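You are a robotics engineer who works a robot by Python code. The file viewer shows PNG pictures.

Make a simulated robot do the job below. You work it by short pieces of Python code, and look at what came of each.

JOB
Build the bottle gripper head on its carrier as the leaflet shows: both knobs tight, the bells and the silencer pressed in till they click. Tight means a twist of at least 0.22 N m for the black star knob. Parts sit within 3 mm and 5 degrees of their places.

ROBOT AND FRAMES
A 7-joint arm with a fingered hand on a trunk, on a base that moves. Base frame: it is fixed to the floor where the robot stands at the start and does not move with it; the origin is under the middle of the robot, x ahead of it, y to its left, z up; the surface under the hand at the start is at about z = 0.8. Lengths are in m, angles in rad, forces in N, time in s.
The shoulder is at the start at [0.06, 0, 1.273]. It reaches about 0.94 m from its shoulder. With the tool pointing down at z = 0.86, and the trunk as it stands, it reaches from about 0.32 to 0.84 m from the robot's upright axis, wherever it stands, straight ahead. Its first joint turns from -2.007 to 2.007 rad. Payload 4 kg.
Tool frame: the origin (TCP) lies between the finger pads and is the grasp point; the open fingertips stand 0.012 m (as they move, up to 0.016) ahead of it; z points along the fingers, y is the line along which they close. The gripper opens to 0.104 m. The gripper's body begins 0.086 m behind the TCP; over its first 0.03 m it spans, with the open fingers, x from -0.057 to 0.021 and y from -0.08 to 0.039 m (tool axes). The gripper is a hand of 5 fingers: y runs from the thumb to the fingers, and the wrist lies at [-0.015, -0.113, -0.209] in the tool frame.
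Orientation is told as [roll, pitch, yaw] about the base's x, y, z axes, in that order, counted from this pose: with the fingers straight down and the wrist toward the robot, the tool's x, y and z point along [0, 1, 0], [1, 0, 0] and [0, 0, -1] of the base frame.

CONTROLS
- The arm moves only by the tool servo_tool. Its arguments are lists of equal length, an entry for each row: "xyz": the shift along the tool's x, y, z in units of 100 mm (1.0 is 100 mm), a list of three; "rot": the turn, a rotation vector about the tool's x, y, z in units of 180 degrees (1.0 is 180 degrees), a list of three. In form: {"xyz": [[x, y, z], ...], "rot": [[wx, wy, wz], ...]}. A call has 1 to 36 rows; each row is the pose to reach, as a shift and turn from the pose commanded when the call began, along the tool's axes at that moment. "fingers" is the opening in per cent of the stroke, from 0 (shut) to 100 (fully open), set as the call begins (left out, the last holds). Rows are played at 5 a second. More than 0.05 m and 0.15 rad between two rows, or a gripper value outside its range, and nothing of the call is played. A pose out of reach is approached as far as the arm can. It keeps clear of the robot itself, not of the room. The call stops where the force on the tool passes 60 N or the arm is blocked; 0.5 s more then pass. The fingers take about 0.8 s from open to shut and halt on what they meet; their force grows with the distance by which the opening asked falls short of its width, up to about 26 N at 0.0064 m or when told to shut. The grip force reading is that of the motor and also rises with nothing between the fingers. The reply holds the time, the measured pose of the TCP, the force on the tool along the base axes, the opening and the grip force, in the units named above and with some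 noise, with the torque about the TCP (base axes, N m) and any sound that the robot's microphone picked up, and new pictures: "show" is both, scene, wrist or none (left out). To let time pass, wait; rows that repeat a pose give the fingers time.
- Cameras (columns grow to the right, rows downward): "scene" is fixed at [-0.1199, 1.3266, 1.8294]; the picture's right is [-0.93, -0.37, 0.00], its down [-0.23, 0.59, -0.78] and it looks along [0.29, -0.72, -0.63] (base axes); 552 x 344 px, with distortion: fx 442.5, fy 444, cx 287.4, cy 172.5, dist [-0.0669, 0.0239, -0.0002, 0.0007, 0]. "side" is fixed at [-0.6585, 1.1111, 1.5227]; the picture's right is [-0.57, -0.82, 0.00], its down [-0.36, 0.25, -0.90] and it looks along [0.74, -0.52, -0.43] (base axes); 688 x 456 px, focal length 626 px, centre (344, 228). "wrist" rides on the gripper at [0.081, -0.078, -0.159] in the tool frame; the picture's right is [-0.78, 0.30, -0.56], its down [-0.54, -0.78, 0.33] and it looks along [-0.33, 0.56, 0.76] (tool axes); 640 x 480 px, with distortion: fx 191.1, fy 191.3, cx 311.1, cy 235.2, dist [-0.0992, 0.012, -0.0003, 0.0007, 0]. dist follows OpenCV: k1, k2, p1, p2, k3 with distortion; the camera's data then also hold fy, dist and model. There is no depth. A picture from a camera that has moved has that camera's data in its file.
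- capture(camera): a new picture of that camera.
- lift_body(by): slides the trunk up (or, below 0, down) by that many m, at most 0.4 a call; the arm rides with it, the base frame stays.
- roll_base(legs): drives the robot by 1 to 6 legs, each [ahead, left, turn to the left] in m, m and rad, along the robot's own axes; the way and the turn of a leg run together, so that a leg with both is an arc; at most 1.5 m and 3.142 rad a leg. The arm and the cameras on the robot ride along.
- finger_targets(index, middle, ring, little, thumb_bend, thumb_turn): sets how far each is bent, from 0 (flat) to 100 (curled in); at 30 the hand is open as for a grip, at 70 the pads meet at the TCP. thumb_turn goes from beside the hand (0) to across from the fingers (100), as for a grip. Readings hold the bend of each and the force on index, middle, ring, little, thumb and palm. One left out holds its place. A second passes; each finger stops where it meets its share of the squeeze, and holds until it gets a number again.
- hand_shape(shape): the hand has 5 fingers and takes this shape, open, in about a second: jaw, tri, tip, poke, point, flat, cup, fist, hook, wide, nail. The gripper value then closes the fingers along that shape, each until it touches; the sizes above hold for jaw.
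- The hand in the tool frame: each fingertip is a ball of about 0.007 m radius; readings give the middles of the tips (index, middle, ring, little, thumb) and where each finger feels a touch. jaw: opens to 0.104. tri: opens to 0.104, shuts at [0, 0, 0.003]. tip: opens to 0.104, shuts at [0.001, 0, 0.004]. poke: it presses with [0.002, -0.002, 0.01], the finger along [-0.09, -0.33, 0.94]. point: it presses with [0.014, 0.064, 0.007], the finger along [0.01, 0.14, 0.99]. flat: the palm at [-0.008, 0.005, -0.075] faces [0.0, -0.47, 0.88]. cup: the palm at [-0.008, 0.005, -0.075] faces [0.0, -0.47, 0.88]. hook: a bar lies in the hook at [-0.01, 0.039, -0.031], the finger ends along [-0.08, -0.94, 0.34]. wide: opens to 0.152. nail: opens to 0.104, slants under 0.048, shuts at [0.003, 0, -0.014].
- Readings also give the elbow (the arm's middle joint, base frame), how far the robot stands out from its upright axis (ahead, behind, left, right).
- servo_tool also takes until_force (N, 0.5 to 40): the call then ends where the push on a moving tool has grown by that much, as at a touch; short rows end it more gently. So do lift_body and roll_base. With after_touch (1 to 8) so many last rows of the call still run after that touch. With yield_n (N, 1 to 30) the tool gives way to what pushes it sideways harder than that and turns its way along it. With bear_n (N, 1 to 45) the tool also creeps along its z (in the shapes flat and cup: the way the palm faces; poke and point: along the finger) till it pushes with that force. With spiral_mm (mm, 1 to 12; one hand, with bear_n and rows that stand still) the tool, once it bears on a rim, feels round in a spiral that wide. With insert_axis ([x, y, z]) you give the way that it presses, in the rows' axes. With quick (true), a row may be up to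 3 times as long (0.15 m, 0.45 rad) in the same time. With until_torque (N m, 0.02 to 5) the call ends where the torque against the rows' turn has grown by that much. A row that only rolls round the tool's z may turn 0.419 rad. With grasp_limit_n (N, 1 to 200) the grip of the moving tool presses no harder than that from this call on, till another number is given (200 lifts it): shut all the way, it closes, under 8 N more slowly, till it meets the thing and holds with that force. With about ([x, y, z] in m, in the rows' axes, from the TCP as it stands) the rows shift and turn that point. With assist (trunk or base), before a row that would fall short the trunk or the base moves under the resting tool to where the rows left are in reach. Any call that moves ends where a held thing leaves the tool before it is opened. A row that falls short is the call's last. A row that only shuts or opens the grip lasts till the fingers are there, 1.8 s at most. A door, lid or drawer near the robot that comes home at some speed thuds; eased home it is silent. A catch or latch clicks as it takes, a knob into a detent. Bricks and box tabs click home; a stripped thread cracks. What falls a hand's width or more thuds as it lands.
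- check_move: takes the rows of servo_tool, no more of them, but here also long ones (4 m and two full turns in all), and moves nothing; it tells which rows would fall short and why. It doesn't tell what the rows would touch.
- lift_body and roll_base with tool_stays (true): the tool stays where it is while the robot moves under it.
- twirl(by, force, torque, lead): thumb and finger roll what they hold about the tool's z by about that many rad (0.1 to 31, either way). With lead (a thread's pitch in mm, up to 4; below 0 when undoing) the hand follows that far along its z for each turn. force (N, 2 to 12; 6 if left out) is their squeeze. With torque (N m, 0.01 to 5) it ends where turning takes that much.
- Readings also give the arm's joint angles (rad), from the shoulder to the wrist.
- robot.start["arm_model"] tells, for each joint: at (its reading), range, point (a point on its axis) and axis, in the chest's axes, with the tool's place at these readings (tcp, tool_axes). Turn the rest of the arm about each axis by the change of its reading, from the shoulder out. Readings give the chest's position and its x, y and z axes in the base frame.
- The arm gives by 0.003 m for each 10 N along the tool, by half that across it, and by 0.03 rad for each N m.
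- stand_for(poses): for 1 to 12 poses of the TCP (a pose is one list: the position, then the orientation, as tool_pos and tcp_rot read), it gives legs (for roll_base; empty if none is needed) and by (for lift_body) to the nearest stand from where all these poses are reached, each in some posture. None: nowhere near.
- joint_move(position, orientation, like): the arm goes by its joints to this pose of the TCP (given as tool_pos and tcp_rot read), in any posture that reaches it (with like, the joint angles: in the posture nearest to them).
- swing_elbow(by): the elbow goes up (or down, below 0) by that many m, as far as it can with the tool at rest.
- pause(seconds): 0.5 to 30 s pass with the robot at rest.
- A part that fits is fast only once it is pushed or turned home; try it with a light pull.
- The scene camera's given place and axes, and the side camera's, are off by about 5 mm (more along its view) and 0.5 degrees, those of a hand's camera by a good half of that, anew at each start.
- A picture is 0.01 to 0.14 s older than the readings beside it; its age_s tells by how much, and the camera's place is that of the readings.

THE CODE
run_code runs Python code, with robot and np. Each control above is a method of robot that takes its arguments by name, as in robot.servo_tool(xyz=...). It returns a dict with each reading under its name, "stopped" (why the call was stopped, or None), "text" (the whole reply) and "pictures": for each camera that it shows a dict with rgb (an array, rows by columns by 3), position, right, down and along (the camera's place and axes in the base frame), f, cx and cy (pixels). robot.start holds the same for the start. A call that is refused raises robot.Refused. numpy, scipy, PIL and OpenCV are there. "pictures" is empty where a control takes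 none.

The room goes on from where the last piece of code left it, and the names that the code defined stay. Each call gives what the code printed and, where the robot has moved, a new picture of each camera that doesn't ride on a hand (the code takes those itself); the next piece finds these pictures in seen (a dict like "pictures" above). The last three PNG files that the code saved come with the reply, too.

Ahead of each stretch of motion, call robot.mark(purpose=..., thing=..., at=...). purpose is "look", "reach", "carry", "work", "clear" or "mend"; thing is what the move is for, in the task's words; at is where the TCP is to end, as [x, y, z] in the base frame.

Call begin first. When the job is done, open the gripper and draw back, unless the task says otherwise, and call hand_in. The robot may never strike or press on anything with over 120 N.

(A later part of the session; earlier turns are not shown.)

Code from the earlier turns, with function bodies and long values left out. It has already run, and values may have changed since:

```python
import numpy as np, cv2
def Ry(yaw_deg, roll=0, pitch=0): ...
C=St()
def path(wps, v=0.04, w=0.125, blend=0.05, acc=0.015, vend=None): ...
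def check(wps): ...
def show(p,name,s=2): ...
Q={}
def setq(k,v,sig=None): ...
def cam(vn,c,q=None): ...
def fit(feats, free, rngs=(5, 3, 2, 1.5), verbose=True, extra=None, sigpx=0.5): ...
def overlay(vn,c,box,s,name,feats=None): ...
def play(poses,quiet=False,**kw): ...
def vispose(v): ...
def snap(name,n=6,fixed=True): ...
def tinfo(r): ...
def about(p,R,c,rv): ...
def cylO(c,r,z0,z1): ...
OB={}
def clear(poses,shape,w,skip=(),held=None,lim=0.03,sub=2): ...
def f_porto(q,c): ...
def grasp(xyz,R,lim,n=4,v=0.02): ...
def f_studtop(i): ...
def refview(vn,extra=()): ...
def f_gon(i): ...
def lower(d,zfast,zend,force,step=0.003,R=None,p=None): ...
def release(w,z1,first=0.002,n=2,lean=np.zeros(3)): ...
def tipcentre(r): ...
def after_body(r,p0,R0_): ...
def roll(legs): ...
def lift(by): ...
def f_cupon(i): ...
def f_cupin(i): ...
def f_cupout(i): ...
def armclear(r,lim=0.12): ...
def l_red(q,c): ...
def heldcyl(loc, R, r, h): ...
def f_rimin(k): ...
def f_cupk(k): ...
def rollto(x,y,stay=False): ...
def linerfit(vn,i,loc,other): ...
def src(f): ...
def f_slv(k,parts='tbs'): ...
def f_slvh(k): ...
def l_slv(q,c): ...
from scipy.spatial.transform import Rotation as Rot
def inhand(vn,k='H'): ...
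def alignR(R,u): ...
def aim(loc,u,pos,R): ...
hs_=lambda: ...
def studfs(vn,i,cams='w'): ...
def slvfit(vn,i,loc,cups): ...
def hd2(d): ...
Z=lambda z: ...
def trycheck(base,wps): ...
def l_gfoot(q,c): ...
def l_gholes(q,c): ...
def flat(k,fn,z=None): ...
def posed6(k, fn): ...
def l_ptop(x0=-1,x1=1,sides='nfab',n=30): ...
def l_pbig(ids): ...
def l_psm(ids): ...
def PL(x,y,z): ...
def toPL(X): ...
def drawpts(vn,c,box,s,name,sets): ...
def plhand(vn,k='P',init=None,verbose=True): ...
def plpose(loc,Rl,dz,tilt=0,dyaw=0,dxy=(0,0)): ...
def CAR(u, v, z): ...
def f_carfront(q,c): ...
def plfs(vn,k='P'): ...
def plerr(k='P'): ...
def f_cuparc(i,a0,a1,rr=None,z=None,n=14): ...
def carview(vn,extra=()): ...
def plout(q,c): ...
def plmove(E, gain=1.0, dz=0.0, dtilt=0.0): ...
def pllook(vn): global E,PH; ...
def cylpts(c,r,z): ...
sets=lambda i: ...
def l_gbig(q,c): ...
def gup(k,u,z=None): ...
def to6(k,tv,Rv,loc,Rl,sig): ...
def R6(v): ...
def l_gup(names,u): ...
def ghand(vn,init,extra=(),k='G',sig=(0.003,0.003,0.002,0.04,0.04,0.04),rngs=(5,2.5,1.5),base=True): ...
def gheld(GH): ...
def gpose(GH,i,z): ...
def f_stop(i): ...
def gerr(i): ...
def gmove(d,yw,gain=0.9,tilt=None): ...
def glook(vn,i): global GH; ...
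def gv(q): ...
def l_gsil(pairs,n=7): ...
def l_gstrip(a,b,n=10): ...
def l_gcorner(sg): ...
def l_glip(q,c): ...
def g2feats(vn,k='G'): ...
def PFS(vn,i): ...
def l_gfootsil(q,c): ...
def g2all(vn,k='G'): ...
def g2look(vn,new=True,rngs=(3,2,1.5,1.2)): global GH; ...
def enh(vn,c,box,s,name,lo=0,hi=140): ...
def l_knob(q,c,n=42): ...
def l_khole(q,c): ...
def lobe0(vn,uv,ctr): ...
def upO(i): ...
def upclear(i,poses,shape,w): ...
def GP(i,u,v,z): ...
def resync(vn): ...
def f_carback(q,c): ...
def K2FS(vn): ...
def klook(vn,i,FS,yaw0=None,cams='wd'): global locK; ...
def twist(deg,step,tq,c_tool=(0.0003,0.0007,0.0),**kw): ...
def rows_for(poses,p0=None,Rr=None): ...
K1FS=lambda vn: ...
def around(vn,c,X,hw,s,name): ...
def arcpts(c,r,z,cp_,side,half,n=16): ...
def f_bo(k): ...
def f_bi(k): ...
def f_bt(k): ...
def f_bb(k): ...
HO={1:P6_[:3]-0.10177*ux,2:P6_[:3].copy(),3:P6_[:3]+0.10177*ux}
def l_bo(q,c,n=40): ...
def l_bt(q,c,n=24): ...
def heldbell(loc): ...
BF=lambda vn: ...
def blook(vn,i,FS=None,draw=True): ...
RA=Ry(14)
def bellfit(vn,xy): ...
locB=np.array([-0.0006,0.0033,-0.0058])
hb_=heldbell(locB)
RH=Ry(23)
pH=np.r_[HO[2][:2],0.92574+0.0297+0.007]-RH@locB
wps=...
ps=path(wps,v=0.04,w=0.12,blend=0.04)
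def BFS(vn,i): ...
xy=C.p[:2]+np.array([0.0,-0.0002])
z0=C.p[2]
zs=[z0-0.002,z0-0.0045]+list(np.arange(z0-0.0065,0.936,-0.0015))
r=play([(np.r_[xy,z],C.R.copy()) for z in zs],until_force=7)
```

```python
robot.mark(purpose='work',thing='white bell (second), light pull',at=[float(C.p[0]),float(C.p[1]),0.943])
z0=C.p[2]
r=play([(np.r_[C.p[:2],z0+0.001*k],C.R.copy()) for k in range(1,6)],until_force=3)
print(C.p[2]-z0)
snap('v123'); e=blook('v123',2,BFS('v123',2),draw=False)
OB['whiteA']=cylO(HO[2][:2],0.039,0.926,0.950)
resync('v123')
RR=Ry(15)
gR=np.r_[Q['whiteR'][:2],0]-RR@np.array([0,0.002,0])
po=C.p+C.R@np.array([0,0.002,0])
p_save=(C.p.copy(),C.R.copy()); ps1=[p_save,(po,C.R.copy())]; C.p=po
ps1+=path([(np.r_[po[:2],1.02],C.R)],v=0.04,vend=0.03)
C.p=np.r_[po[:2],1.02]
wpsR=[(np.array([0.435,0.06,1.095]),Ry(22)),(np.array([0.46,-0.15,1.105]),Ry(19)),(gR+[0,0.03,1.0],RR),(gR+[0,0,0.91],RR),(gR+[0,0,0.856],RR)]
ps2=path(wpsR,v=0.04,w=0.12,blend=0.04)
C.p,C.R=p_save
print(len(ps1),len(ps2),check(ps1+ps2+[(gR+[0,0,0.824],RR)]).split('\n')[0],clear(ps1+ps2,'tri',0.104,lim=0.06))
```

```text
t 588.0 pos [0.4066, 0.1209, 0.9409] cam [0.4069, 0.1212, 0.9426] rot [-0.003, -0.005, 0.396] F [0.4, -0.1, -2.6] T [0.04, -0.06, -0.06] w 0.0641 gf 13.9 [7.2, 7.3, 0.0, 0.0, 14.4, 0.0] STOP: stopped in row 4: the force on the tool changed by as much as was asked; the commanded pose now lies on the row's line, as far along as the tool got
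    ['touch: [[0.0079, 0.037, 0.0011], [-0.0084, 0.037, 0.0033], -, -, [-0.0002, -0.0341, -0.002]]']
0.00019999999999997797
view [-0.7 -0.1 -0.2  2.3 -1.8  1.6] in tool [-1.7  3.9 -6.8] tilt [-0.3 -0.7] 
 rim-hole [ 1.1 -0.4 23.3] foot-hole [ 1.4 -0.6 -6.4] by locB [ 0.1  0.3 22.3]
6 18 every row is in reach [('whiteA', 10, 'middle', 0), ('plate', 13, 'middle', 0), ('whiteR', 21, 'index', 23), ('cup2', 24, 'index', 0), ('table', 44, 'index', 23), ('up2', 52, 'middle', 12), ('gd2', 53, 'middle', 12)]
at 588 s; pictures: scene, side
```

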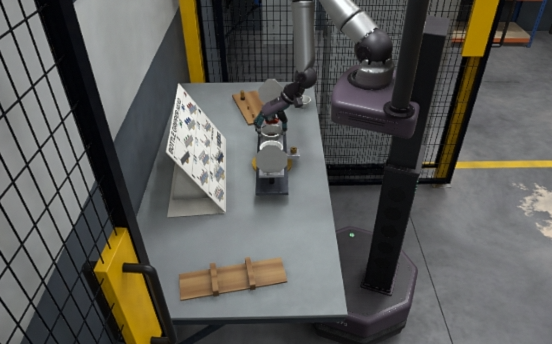

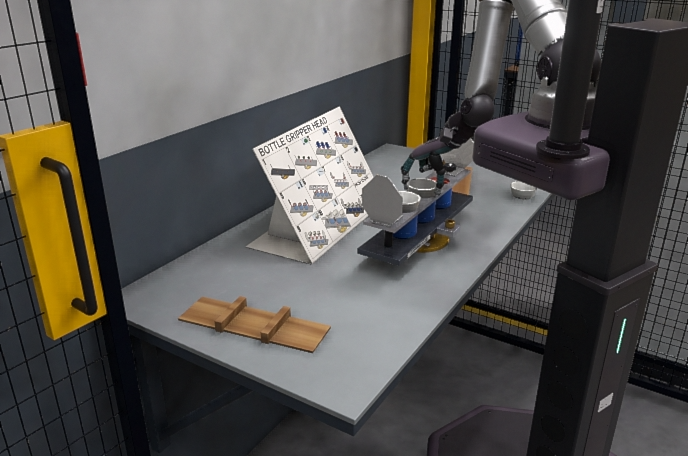

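```python
robot.mark(purpose='clear',thing='white bell (second)',at=[float(po[0]),float(po[1]),1.02])
r=play(ps1,fingers=100)
robot.mark(purpose='reach',thing='white bell (third)',at=[float(gR[0]),float(gR[1]),0.825])
r=play(path(wpsR,v=0.04,w=0.12,blend=0.04))
print(r['fingertips'])
snap('v124')
bellfit('v124',Q['whiteR'][:2])
show(cam('v124','w'),'w.png')
```

```text
t 594.6 pos [0.4092, 0.1243, 1.0203] cam [0.4088, 0.1226, 1.0203] rot [-0.005, -0.004, 0.396] F [-0.5, -0.3, -0.5] T [-0.01, -0.02, 0.03] w 0.0983 gf 0.0 [0.0, 0.0, 0.0, 0.0, 0.0, 0.1]  
t 599.4 pos [0.4414, -0.3188, 0.8559] cam [0.4425, -0.319, 0.8557] rot [0.001, 0.003, 0.264] F [-0.3, 0.4, 0.3] T [0.03, 0.0, -0.01] w 0.0983 gf 0.0 [0.1, 0.0, 0.0, 0.0, 0.0, 0.0]  
[[0.0094, 0.0598, 0.0028], [-0.0089, 0.0593, 0.0039], [-0.0251, -0.0067, -0.0544], [-0.0363, -0.0076, -0.062], [-0.0003, -0.0602, 0.0014]]
n 47 med|e| 0.31
  B [ 4.492e-01 -3.201e-01  8.300e-01 -1.000e-04 -3.000e-04  0.000e+00] +- [0.2 0.2 0.3 1.  1.  0. ]
[ 0.44171865 -0.31884405  0.85584497] [ 0.44171812 -0.31884648  0.85585074] [ 0.44326162 -0.3202732   0.856     ] [-3.2  7.  25.8]
at 599 s; pictures: scene, side, a.png, w.png
```

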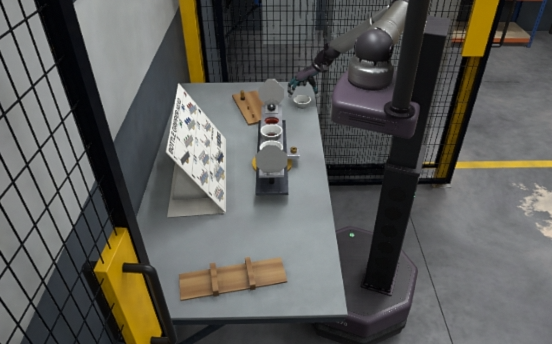

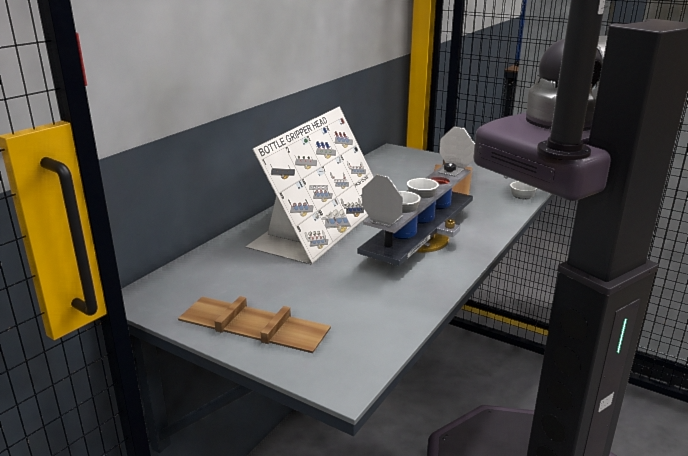

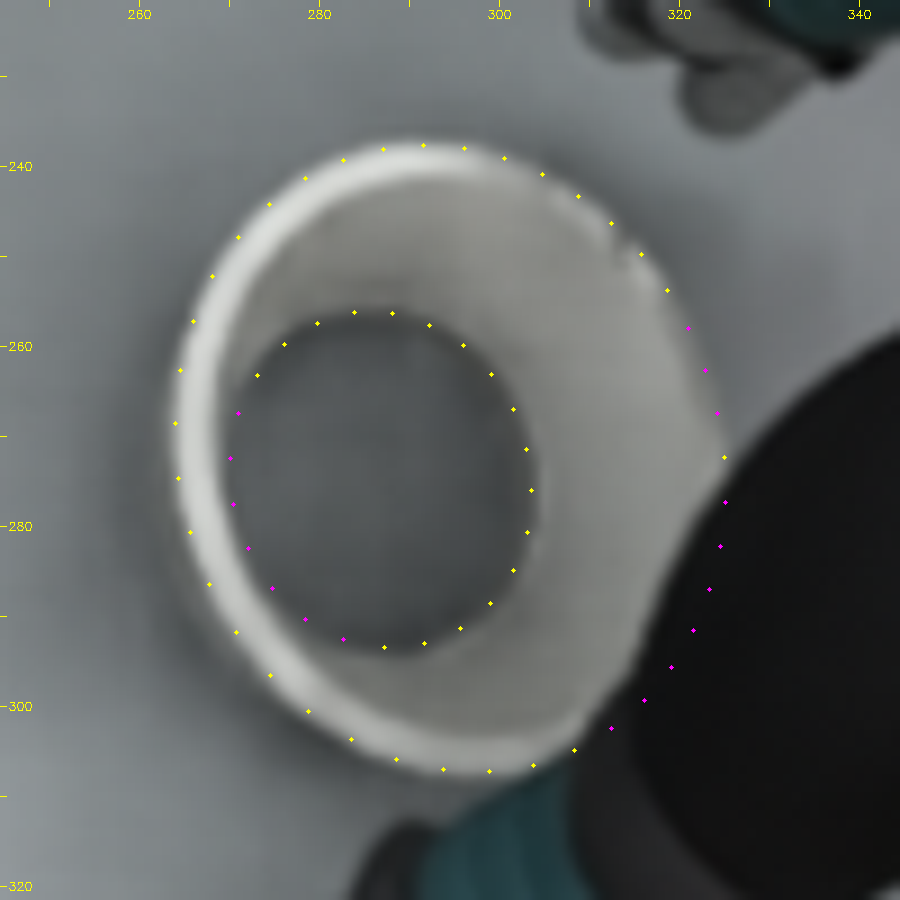

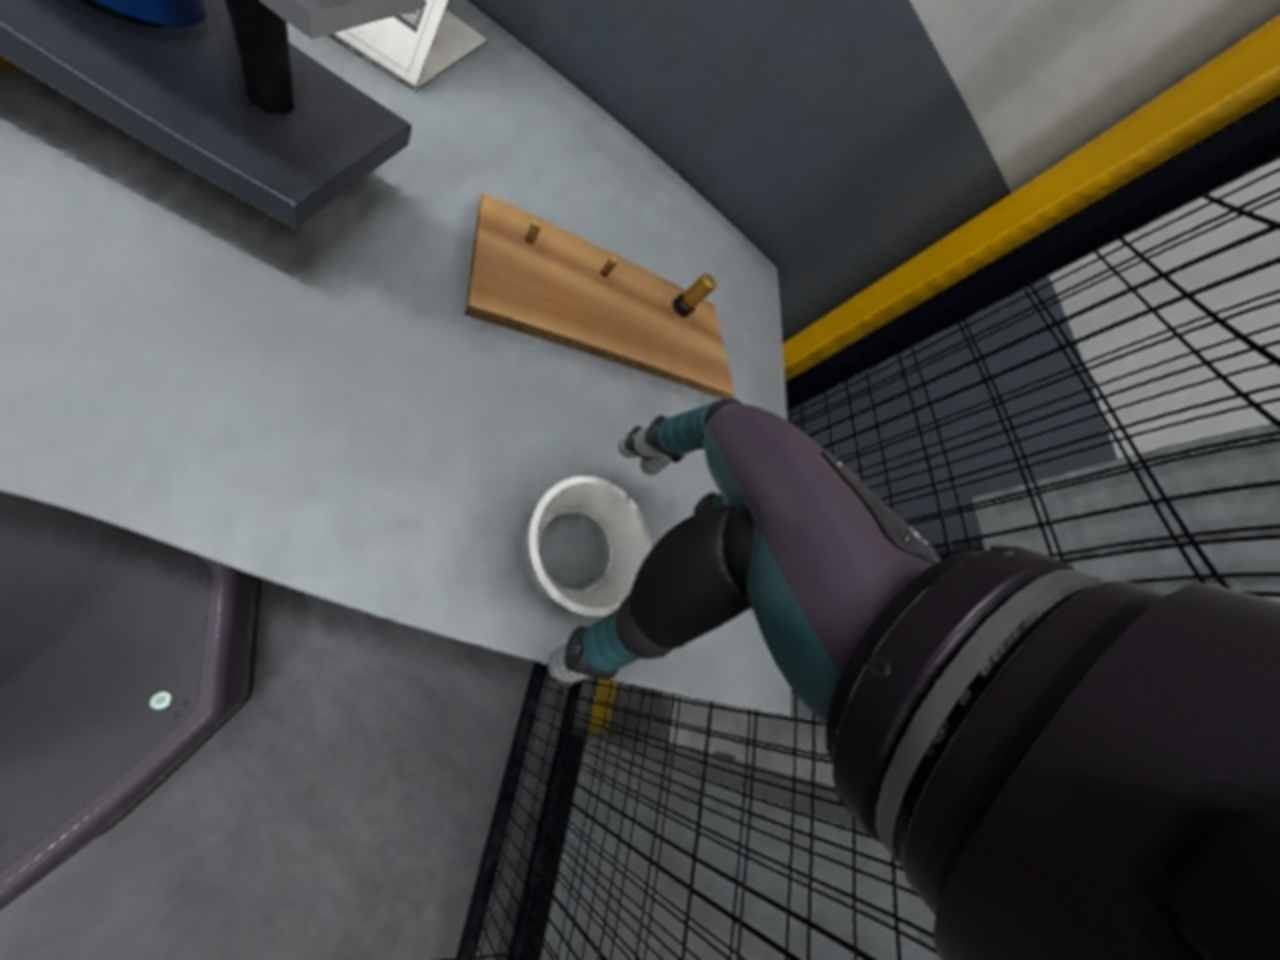

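```python
xyR=Q['B'][:2].copy()
setq('B',np.r_[xyR,0.8297,0,0,0],(0.005,0.005,0.003,1e-3,1e-3,1e-5))
fit([('v124','w',posed6('B',l_bo),'l'),('v124','w',posed6('B',l_bt),'l')],['B'],rngs=(2,1.2))
xyR=0.5*(xyR+Q['B'][:2]); print(xyR)
r=grasp(np.r_[xyR,0.8255]-RR@np.array([0,0.0015,0]),RR,14)
snap('v125')
l_=bellfit('v125',xyR)
```

```text
n 47 med|e| 0.166
  B [ 4.482e-01 -3.199e-01  8.321e-01 -0.000e+00 -1.000e-04 -0.000e+00] +- [0.3 0.2 0.6 1.  1.  0. ]
[ 0.44871985 -0.32000149]
t 603.0 pos [0.4477, -0.322, 0.8272] cam [0.4481, -0.3226, 0.8269] rot [0.001, 0.003, 0.264] F [0.4, -0.5, 0.3] T [-0.05, 0.0, -0.01] w 0.0655 gf 13.9 [7.5, 6.3, 0.0, 0.0, 13.5, 0.0]  
    ['mean force: [-0.13, 0.09, 0.11]', 'touch: [[0.0084, 0.0372, -0.0002], [-0.008, 0.0361, 0.0034], -, -, [0.0011, -0.0362, -0.0018]]']
  tip 0 [0.0094, 0.0414, 0.0034] touch-centre [-1.  -4.2 -3.6] 7.5
  tip 1 [-0.009, 0.0403, 0.0039] touch-centre [ 1.  -4.2 -0.5] 6.3
  tip 4 [0.0001, -0.0403, 0.0032] touch-centre [ 1.   4.1 -5. ] 13.5
n 32 med|e| 0.172
  B [ 4.507e-01 -3.197e-01  8.298e-01 -0.000e+00 -2.000e-04  0.000e+00] +- [0.2 0.1 0.3 1.  1.  0. ]
[ 0.44782964 -0.32216769  0.82710791] [ 0.44782984 -0.32216785  0.82710909] [ 0.44881447 -0.32181644  0.8255    ] [ 1.6  3.4 -2.7]
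at 603 s; pictures: scene, side, a.png
```

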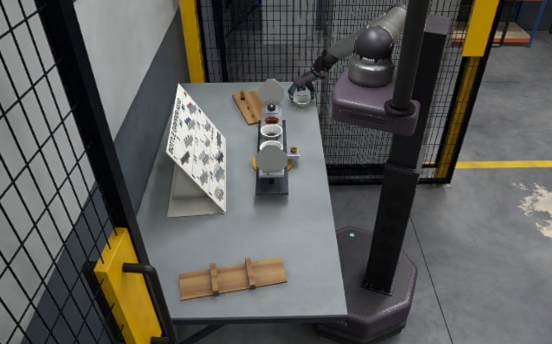

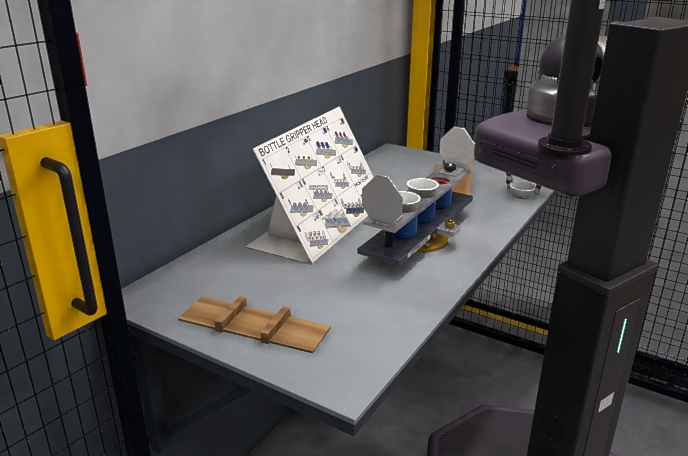

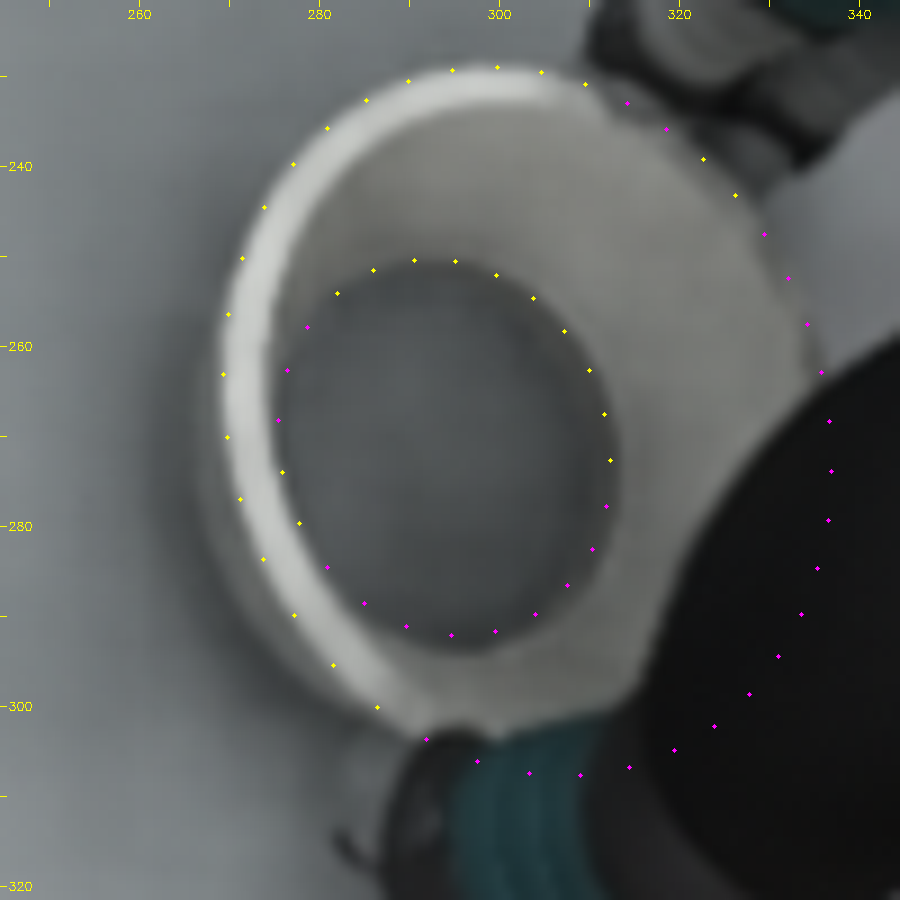

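```python
locB=np.array([0.0021,0.0027,-0.0045]); hb_=heldbell(locB)
resync('v125')
RH=Ry(23)
pH=np.r_[HO[3][:2],0.92574+0.0297+0.007]-RH@locB
wps=[(np.r_[C.p[:2],0.90],C.R),(np.array([0.45,-0.28,1.04]),RR),(np.array([0.455,-0.16,1.12]),Ry(19)),(np.array([0.447,0.01,1.115]),RH),(pH+[-0.002,0.005,0.08],RH),(pH+[0,0,0.025],RH),(pH,RH)]
ps=path(wps,v=0.04,w=0.12,blend=0.04)
ck=check(wps).split('\n')[0]; cl_=clear(ps,'tri',0.07,held=hb_,lim=0.06,skip=('whiteR','table'))
print(len(ps),ck,cl_)
if ck.startswith('every') and all(x[1]>=35 for x in cl_ if x[0] in('up2','fence','leaflet')):
    robot.mark(purpose='carry',thing='white bell (third)',at=[float(pH[0]),float(pH[1]),0.945])
    r=play(ps); tinfo(r)
    snap('v126')
    e=blook('v126',3,BFS('v126',3))
    show(cam('v126','w'),'w.png')
```

```text
20 every row is in reach [('plate', 6, 'held', 19), ('cup3', 16, 'held', 19), ('kn2', 16, 'held', 19), ('gd2', 18, 'held', 19), ('whiteA', 25, 'held', 19), ('stud2', 27, 'held', 19), ('slv2', 33, 'held', 19), ('cup2', 42, 'held', 19), ('up2', 48, 'palm', 19)]
t 608.1 pos [0.4487, 0.029, 0.9574] cam [0.4478, 0.0307, 0.9573] rot [0.002, 0.008, 0.405] F [0.3, 0.5, -0.3] T [0.04, -0.01, 0.0] w 0.0653 gf 14.3 [7.3, 6.2, 0.0, 0.0, 13.1, 0.1]  
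    ['touch: [[0.0083, 0.0383, -0.0004], [-0.0079, 0.0356, 0.0023], -, -, [0.0005, -0.0362, -0.0024]]']
  tip 0 [0.0094, 0.0414, 0.0034] touch-centre [-1.1 -3.1 -3.8] 7.3
  tip 1 [-0.009, 0.0403, 0.0039] touch-centre [ 1.1 -4.7 -1.6] 6.2
  tip 4 [0.0001, -0.0403, 0.0032] touch-centre [ 0.4  4.1 -5.6] 13.1
view [ 0.8  0.2  0.8  0.  -0.9 -0.1] in tool [ 2.   2.3 -5.5] tilt [-0.9  0.5] 
 rim-hole [ 0.9  4.  36.8] foot-hole [0.7 3.5 7.1] by locB [ 1.3  4.2 35.8]
at 608 s; pictures: scene, side, a.png, b.png, w.png
```

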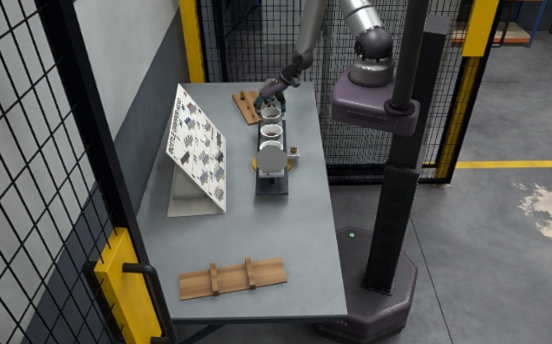

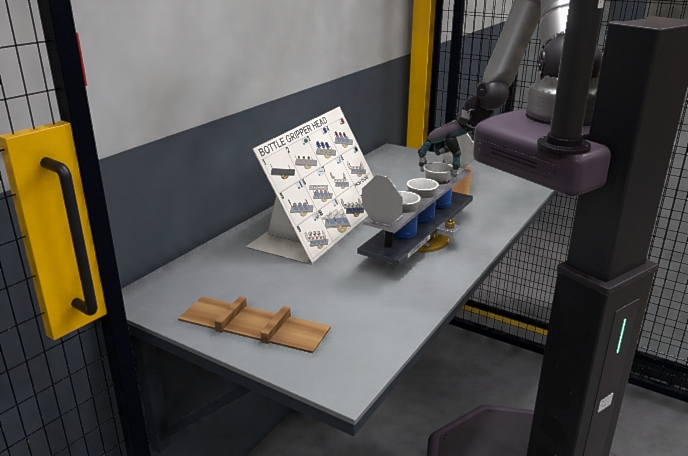

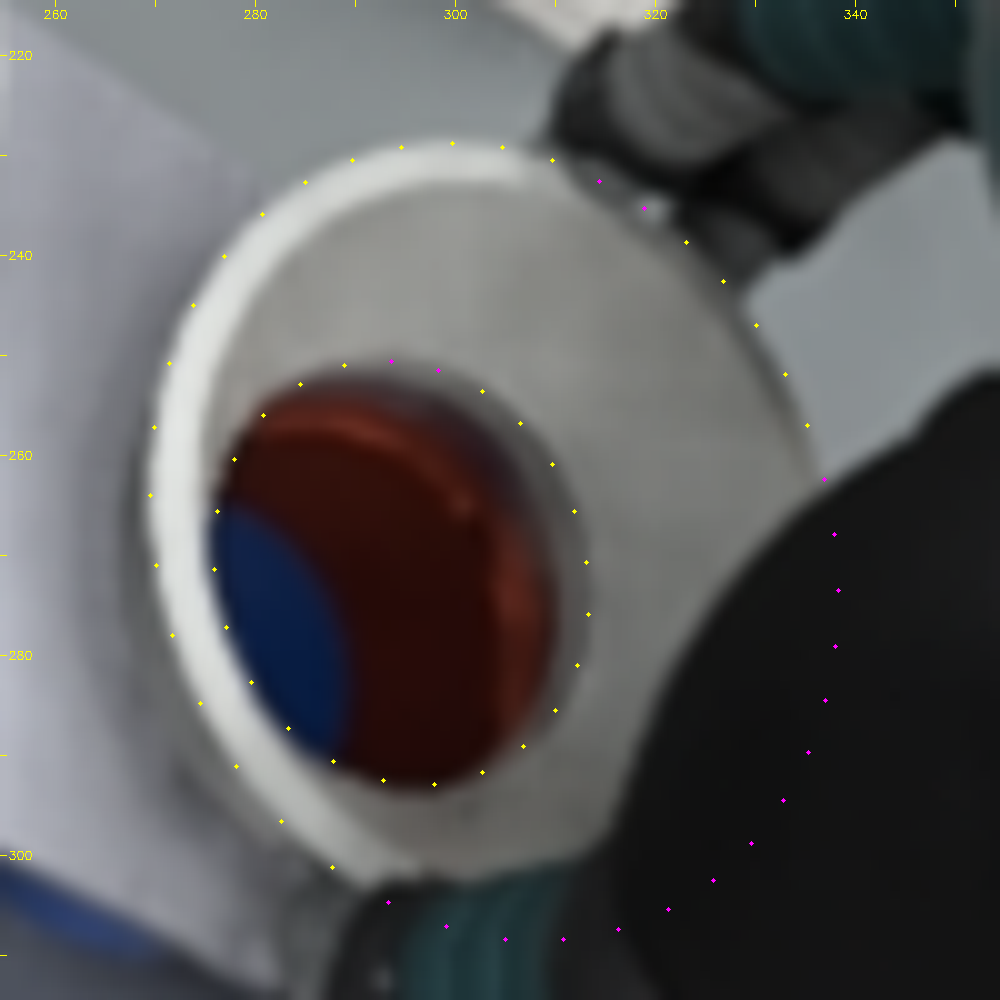

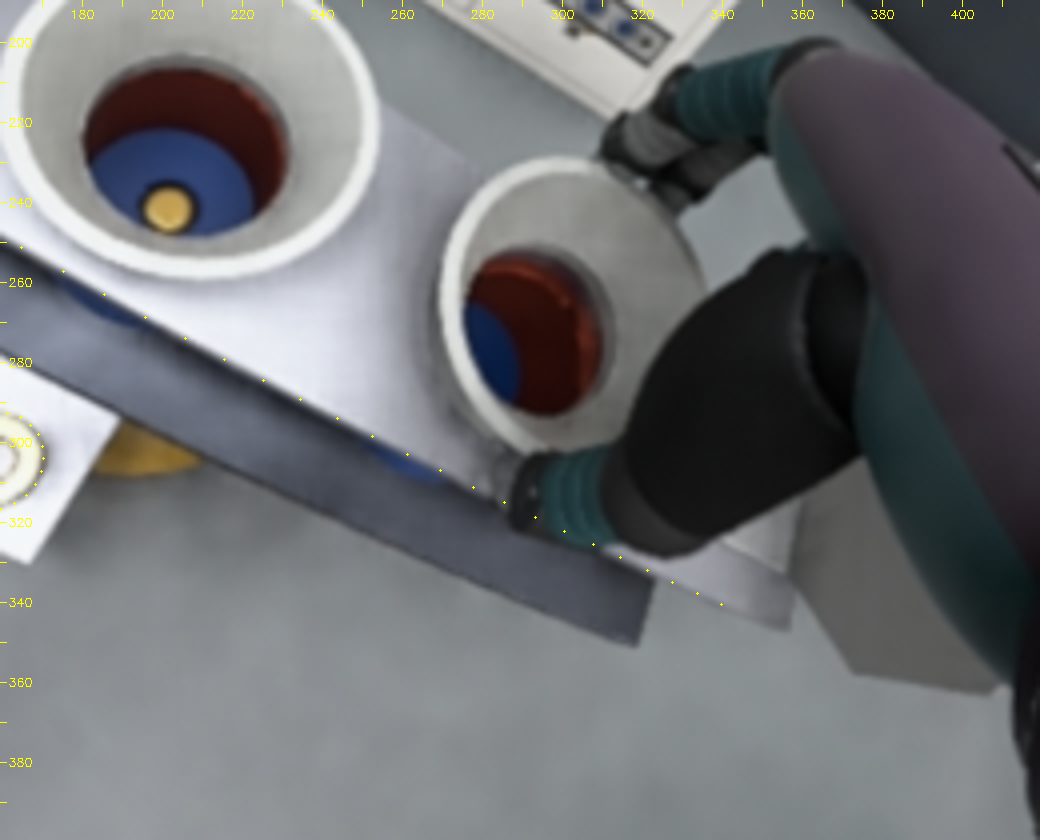

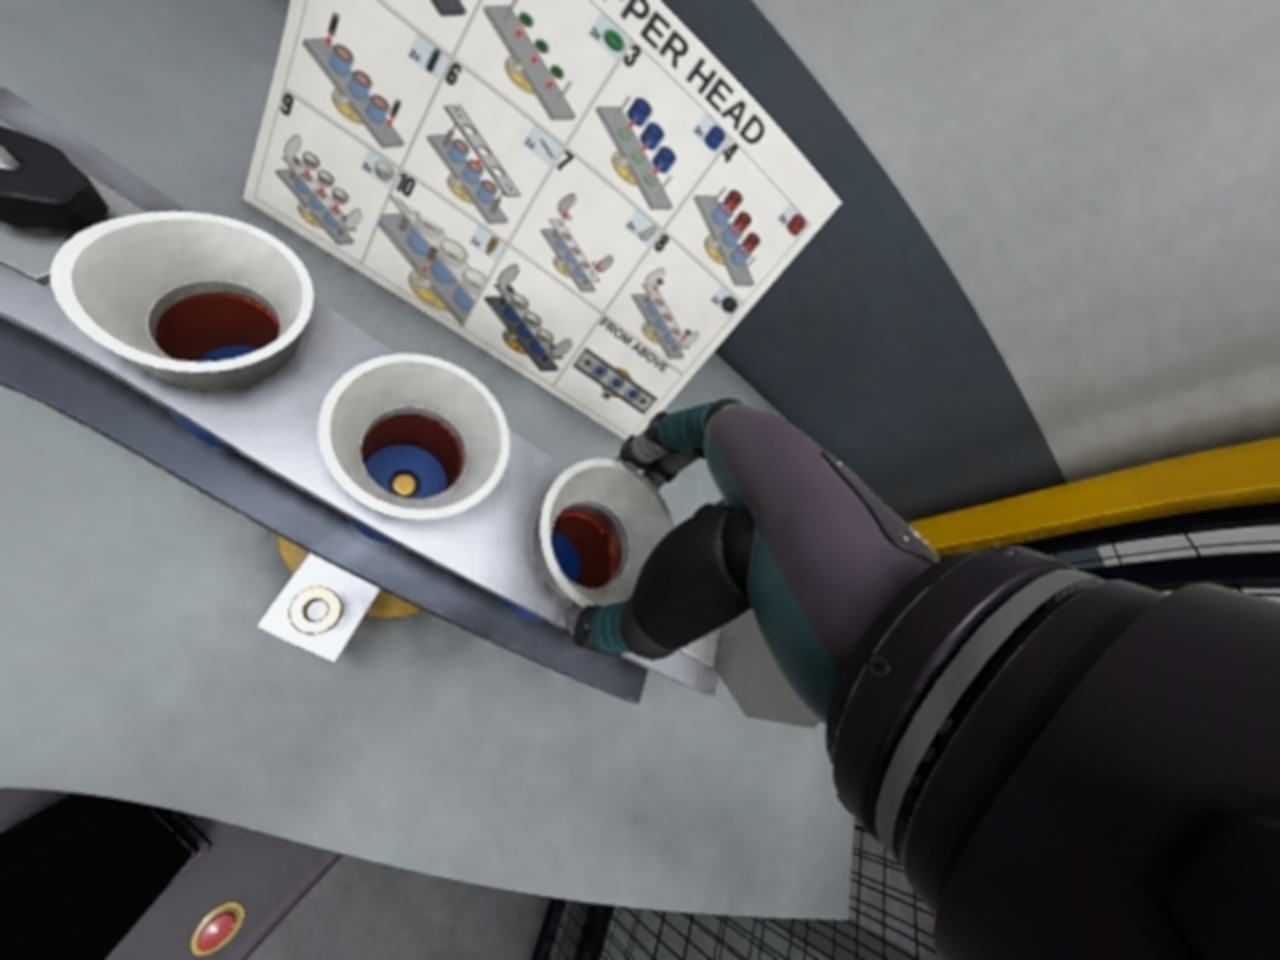

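```python
setq('SB1',np.r_[HO[1][:2],0.9495,0,0,0],[1e-4]*6); setq('SB2',np.r_[HO[2][:2],0.9495,0,0,0],[1e-4]*6)
# calibrate seated bell 1 from the view used for bell 2
for vn in ('v121','v122'):
    setq('SB1',np.r_[HO[1][:2],0.9495,0,0,0],(0.002,0.002,0.002,0.02,0.02,1e-5))
    fit([(vn,'w',posed6('SB1',l_bo),'l'),(vn,'w',posed6('SB1',l_bt),'l')],['SB1'],rngs=(2,1.2),verbose=False); print(vn,np.round((Q['SB1'][:3]-HO[1])*1000,1),np.round(np.degrees(Q['SB1'][3:5]),1))
setq('SB2',np.r_[HO[2][:2],0.9495,0,0,0],(0.002,0.002,0.002,0.02,0.02,1e-5))
fit([('v126','w',posed6('SB2',l_bo),'l'),('v126','w',posed6('SB2',l_bt),'l')],['SB2'],rngs=(2,1.2),verbose=False); print(np.round((Q['SB2'][:3]-HO[2])*1000,1),np.round(np.degrees(Q['SB2'][3:5]),1))
```

```text
v121 [ 0.3 -0.  24.7] [-0.1 -0.5]
v122 [ 0.3 -0.1 24.3] [ 0.2 -1. ]
[ 0.4 -0.2 24.4] [0.2 0.1]
at 608 s; pictures: none, as the robot has not moved
```

```python
xy=C.p[:2]+np.array([-0.0002,-0.0031]); z0=C.p[2]
r=play([(np.r_[C.p[:2]+(xy-C.p[:2])*f_,z0-dz],C.R.copy()) for f_,dz in ((0.6,0.001),(1,0.002),(1,0.0035))])
snap('v127')
FS3=lambda vn: BFS(vn,3)+[(vn,'w',posed6('SB2',l_bo),'l'),(vn,'w',posed6('SB2',l_bt),'l')]
e=blook('v127',3,FS3('v127'),draw=False)
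```

```text
t 609.1 pos [0.4499, 0.0241, 0.9545] cam [0.4487, 0.023, 0.9542] rot [0.002, 0.008, 0.405] F [0.6, -0.5, -0.7] T [0.02, 0.03, -0.02] w 0.0661 gf 13.8 [7.1, 6.2, 0.1, 0.0, 12.8, 0.0]  
    ['touch: [[0.0082, 0.0379, -0.0002], [-0.0085, 0.0365, 0.003], -, -, [0.0002, -0.036, -0.0018]]']
view [-0.7 -1.8  0.6 -2.2 -1.6  1. ] in tool [ 1.7  2.  -5.7] tilt [-1.4  0.5] 
 rim-hole [ 1.4 -1.9 33.6] foot-hole [ 1.1 -2.6  3.9] by locB [ 1.8 -1.3 32.4]
at 609 s; pictures: scene, side
```

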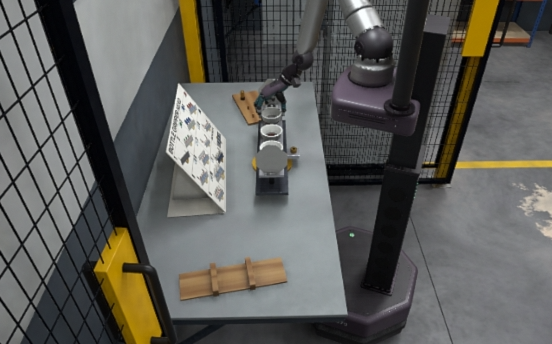

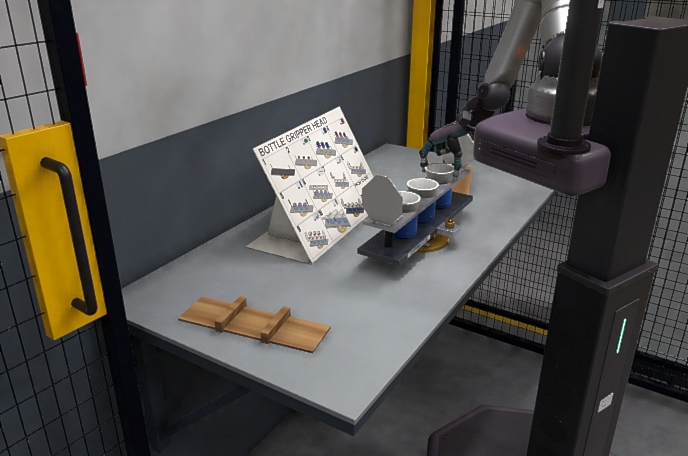

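```python
robot.mark(purpose='work',thing='white bell (third), press in',at=[float(C.p[0]),float(C.p[1]),0.944])
xy=C.p[:2]+np.array([-0.0004,0.0010]); z0=C.p[2]
zs=[z0-0.0005,z0-0.0015]+list(np.arange(z0-0.003,0.937,-0.0015))
r=play([(np.r_[xy,z],C.R.copy()) for z in zs],until_force=7)
tinfo(r)
snap('v128'); e=blook('v128',3,FS3('v128'))
```

```text
t 611.0 pos [0.4475, 0.0244, 0.9507] cam [0.4483, 0.0247, 0.9497] rot [-0.001, 0.005, 0.405] F [-1.1, 0.2, 1.4] T [-0.04, -0.05, 0.02] w 0.0646 gf 14.3 [7.6, 5.7, 0.0, 0.1, 13.4, 0.0] STOP: stopped in row 7: the force on the tool changed by as much as was asked; the commanded pose now lies on the row's line, as far along as the tool got
    ['touch: [[0.0085, 0.0364, 0.0001], [-0.0079, 0.0349, 0.0025], -, -, [0.0011, -0.036, -0.0025]]']
  tip 0 [0.0094, 0.0414, 0.0034] touch-centre [-0.9 -5.  -3.3] 7.6
  tip 1 [-0.0085, 0.0394, 0.0041] touch-centre [ 0.6 -4.5 -1.6] 5.7
  tip 4 [0.0006, -0.0402, 0.0029] touch-centre [ 0.5  4.2 -5.4] 13.4
view [-0.5 -1.5 -0.5 -1.5 -0.6  0.9] in tool [ 2.9  1.7 -5.9] tilt [-3.2 -1. ] 
 rim-hole [-0.4  0.4 30.4] foot-hole [ 0.1 -1.2  0.8] by locB [ 0.8  0.2 29. ]
at 611 s; pictures: scene, side, a.png, b.png
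```

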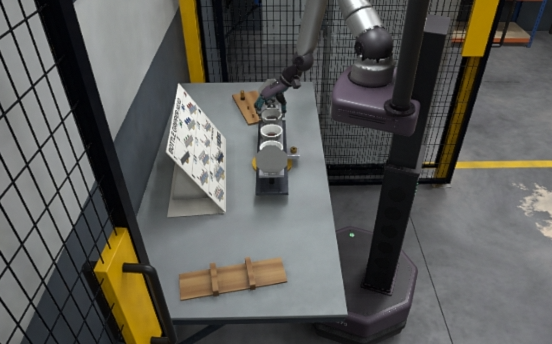

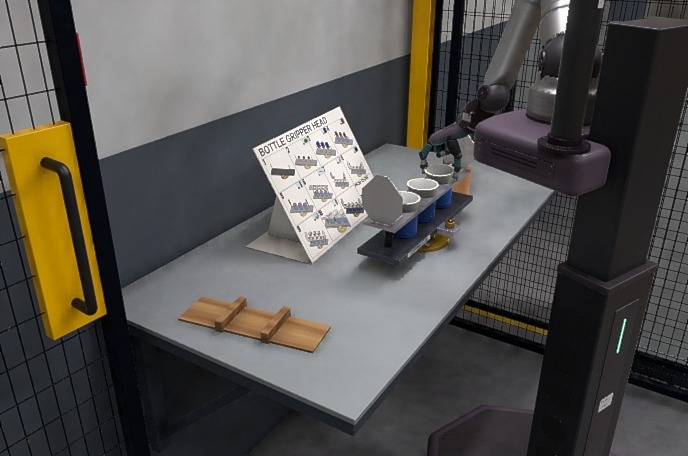

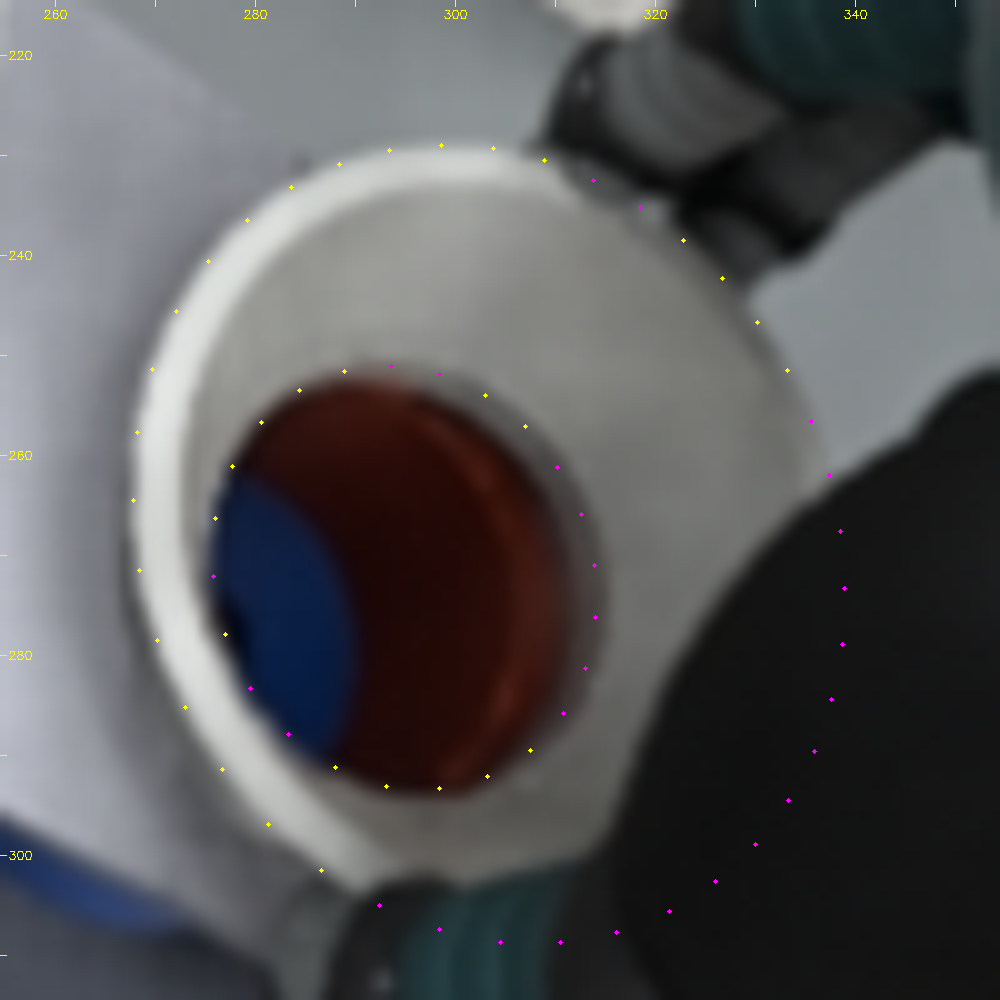

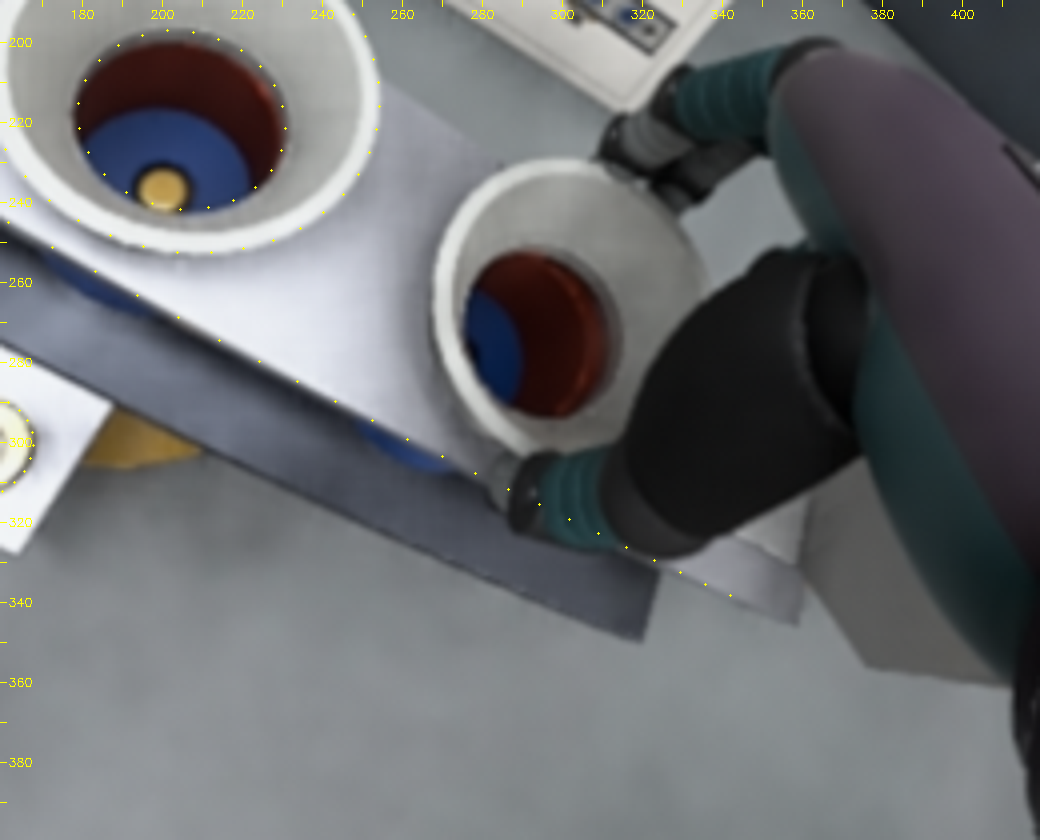

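```python
setq('B',Q['B'],(0.003,0.003,0.001,0.1,0.1,1e-5))
fit(BF('v128'),['B'],rngs=(2.5,1.5,1.2))
overlay('v128','w',(255,215,355,315),10,'a.png')
Rb=Rot.from_rotvec([Q['B'][3],Q['B'][4],0]).as_matrix()
print(np.degrees(Q['B'][3:5]),(Q['B'][:3]-HO[3])*1000,(Q['B'][:3]+Rb@[0,0,-0.0297]-HO[3])*1000)
around('v128','d',HO[3]+[0,0,0.015],24,18,'b.png')
around('v128','s',HO[3]+[0,0,0.015],24,18,'c.png')
```

```text
n 40 med|e| 0.198
  B [ 0.4486  0.0294  0.9566 -0.08   -0.0265 -0.    ] +- [ 0.4  0.2  0.7 10.   8.4  0. ]
[-4.58130334 -1.5186095 ] [-0.41048291  0.46385576 30.89275997] [ 0.3757771  -1.90811387  1.29807201]
at 611 s; pictures: a.png, b.png, c.png
```

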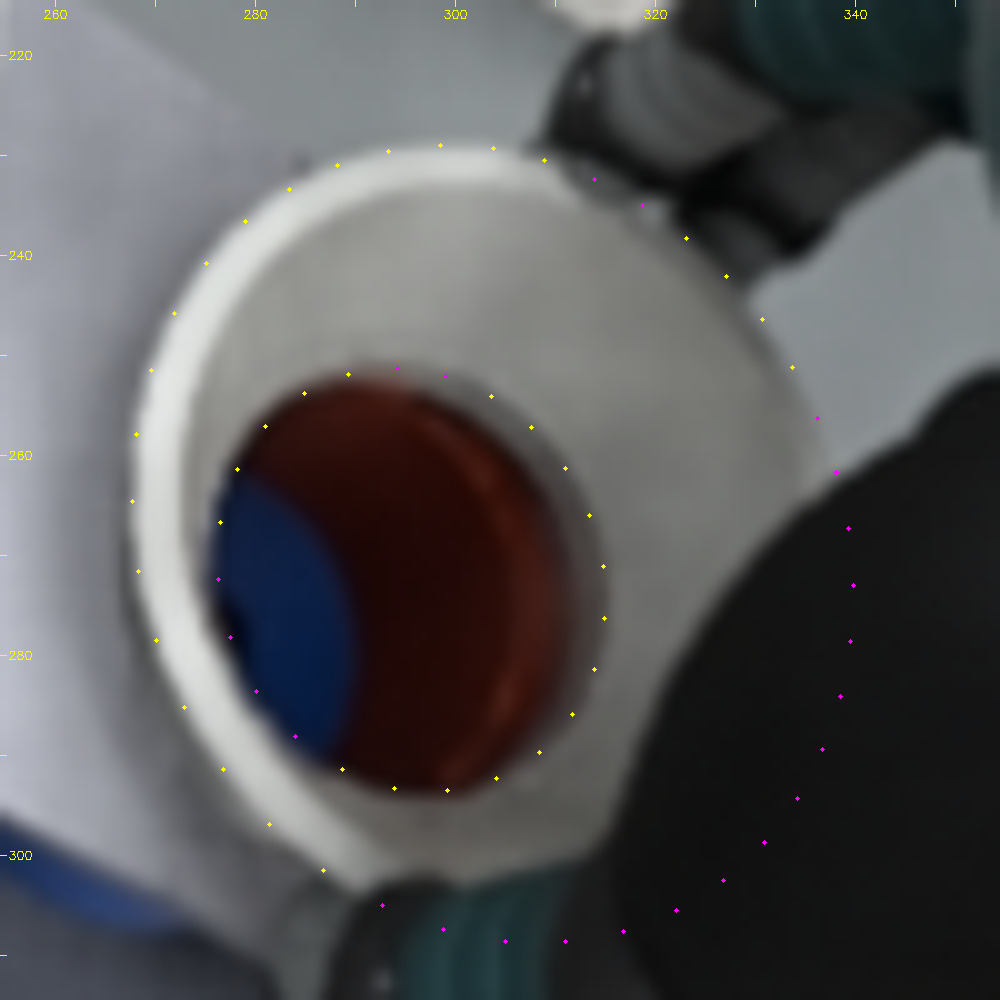

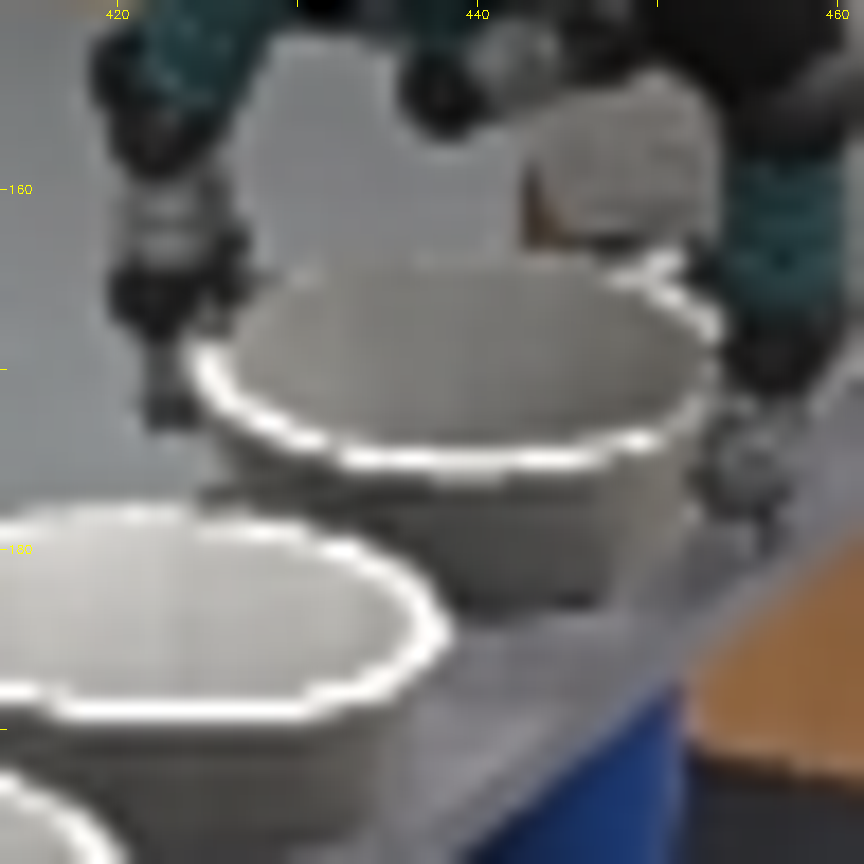

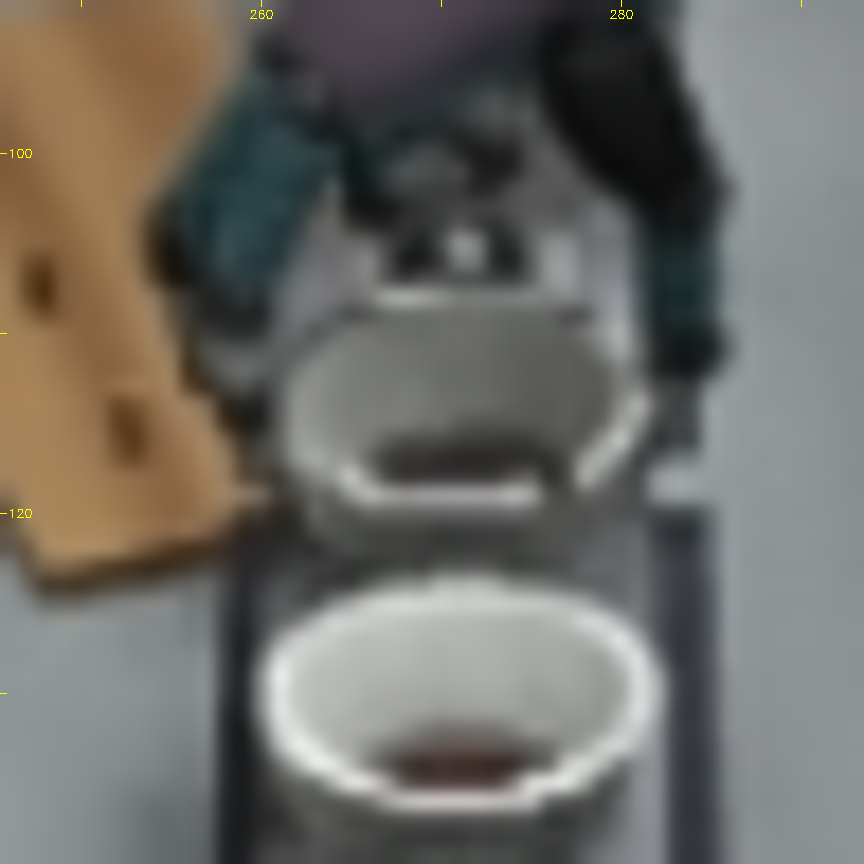

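```python
robot.mark(purpose='mend',thing='white bell (third), caught on the edge of its hole',at=[float(C.p[0]),float(C.p[1]),0.952])
pv,Rv=vispose('v128')
c_=C.p+(Q['B'][:3]-pv)
rv=-np.array([Q['B'][3],Q['B'][4],0])*0.85
ps=[]
for f_ in (0.35,0.7,1.0):
    p_,R_=about(C.p,C.R,c_,rv*f_)
    ps.append((p_+np.array([0.0006,-0.0002,0.002])*min(1,f_*1.6),R_))
r=play(ps); tinfo(r)
locB=Rv.T@(Q['B'][:3]-pv)
snap('v129'); e=blook('v129',3,FS3('v129'))
```

```text
t 612.1 pos [0.4499, 0.0241, 0.9519] cam [0.4495, 0.0239, 0.9527] rot [0.071, -0.002, 0.406] F [0.4, -0.4, 0.0] T [-0.02, -0.07, 0.02] w 0.0646 gf 14.2 [7.7, 6.2, 0.0, 0.1, 13.4, 0.1]  
    ['touch: [[0.0095, 0.0372, 0.0], [-0.0085, 0.0353, 0.0025], -, -, [0.0015, -0.036, -0.0019]]']
  tip 0 [0.0094, 0.0414, 0.0034] touch-centre [ 0.1 -4.2 -3.4] 7.7
  tip 1 [-0.0085, 0.0394, 0.0041] touch-centre [ 0.  -4.1 -1.6] 6.2
  tip 4 [0.0006, -0.0402, 0.0029] touch-centre [ 0.9  4.2 -4.8] 13.4
view [-0.5 -0.5  1.  -1.6 -0.4  0.1] in tool [ 2.9  1.4 -6.7] tilt [-0.5 -0.2] 
 rim-hole [ 1.1 -1.7 33. ] foot-hole [ 1.3 -2.   3.3] by locB [ 1.3 -1.6 32.6]
at 612 s; pictures: scene, side, a.png, b.png
```

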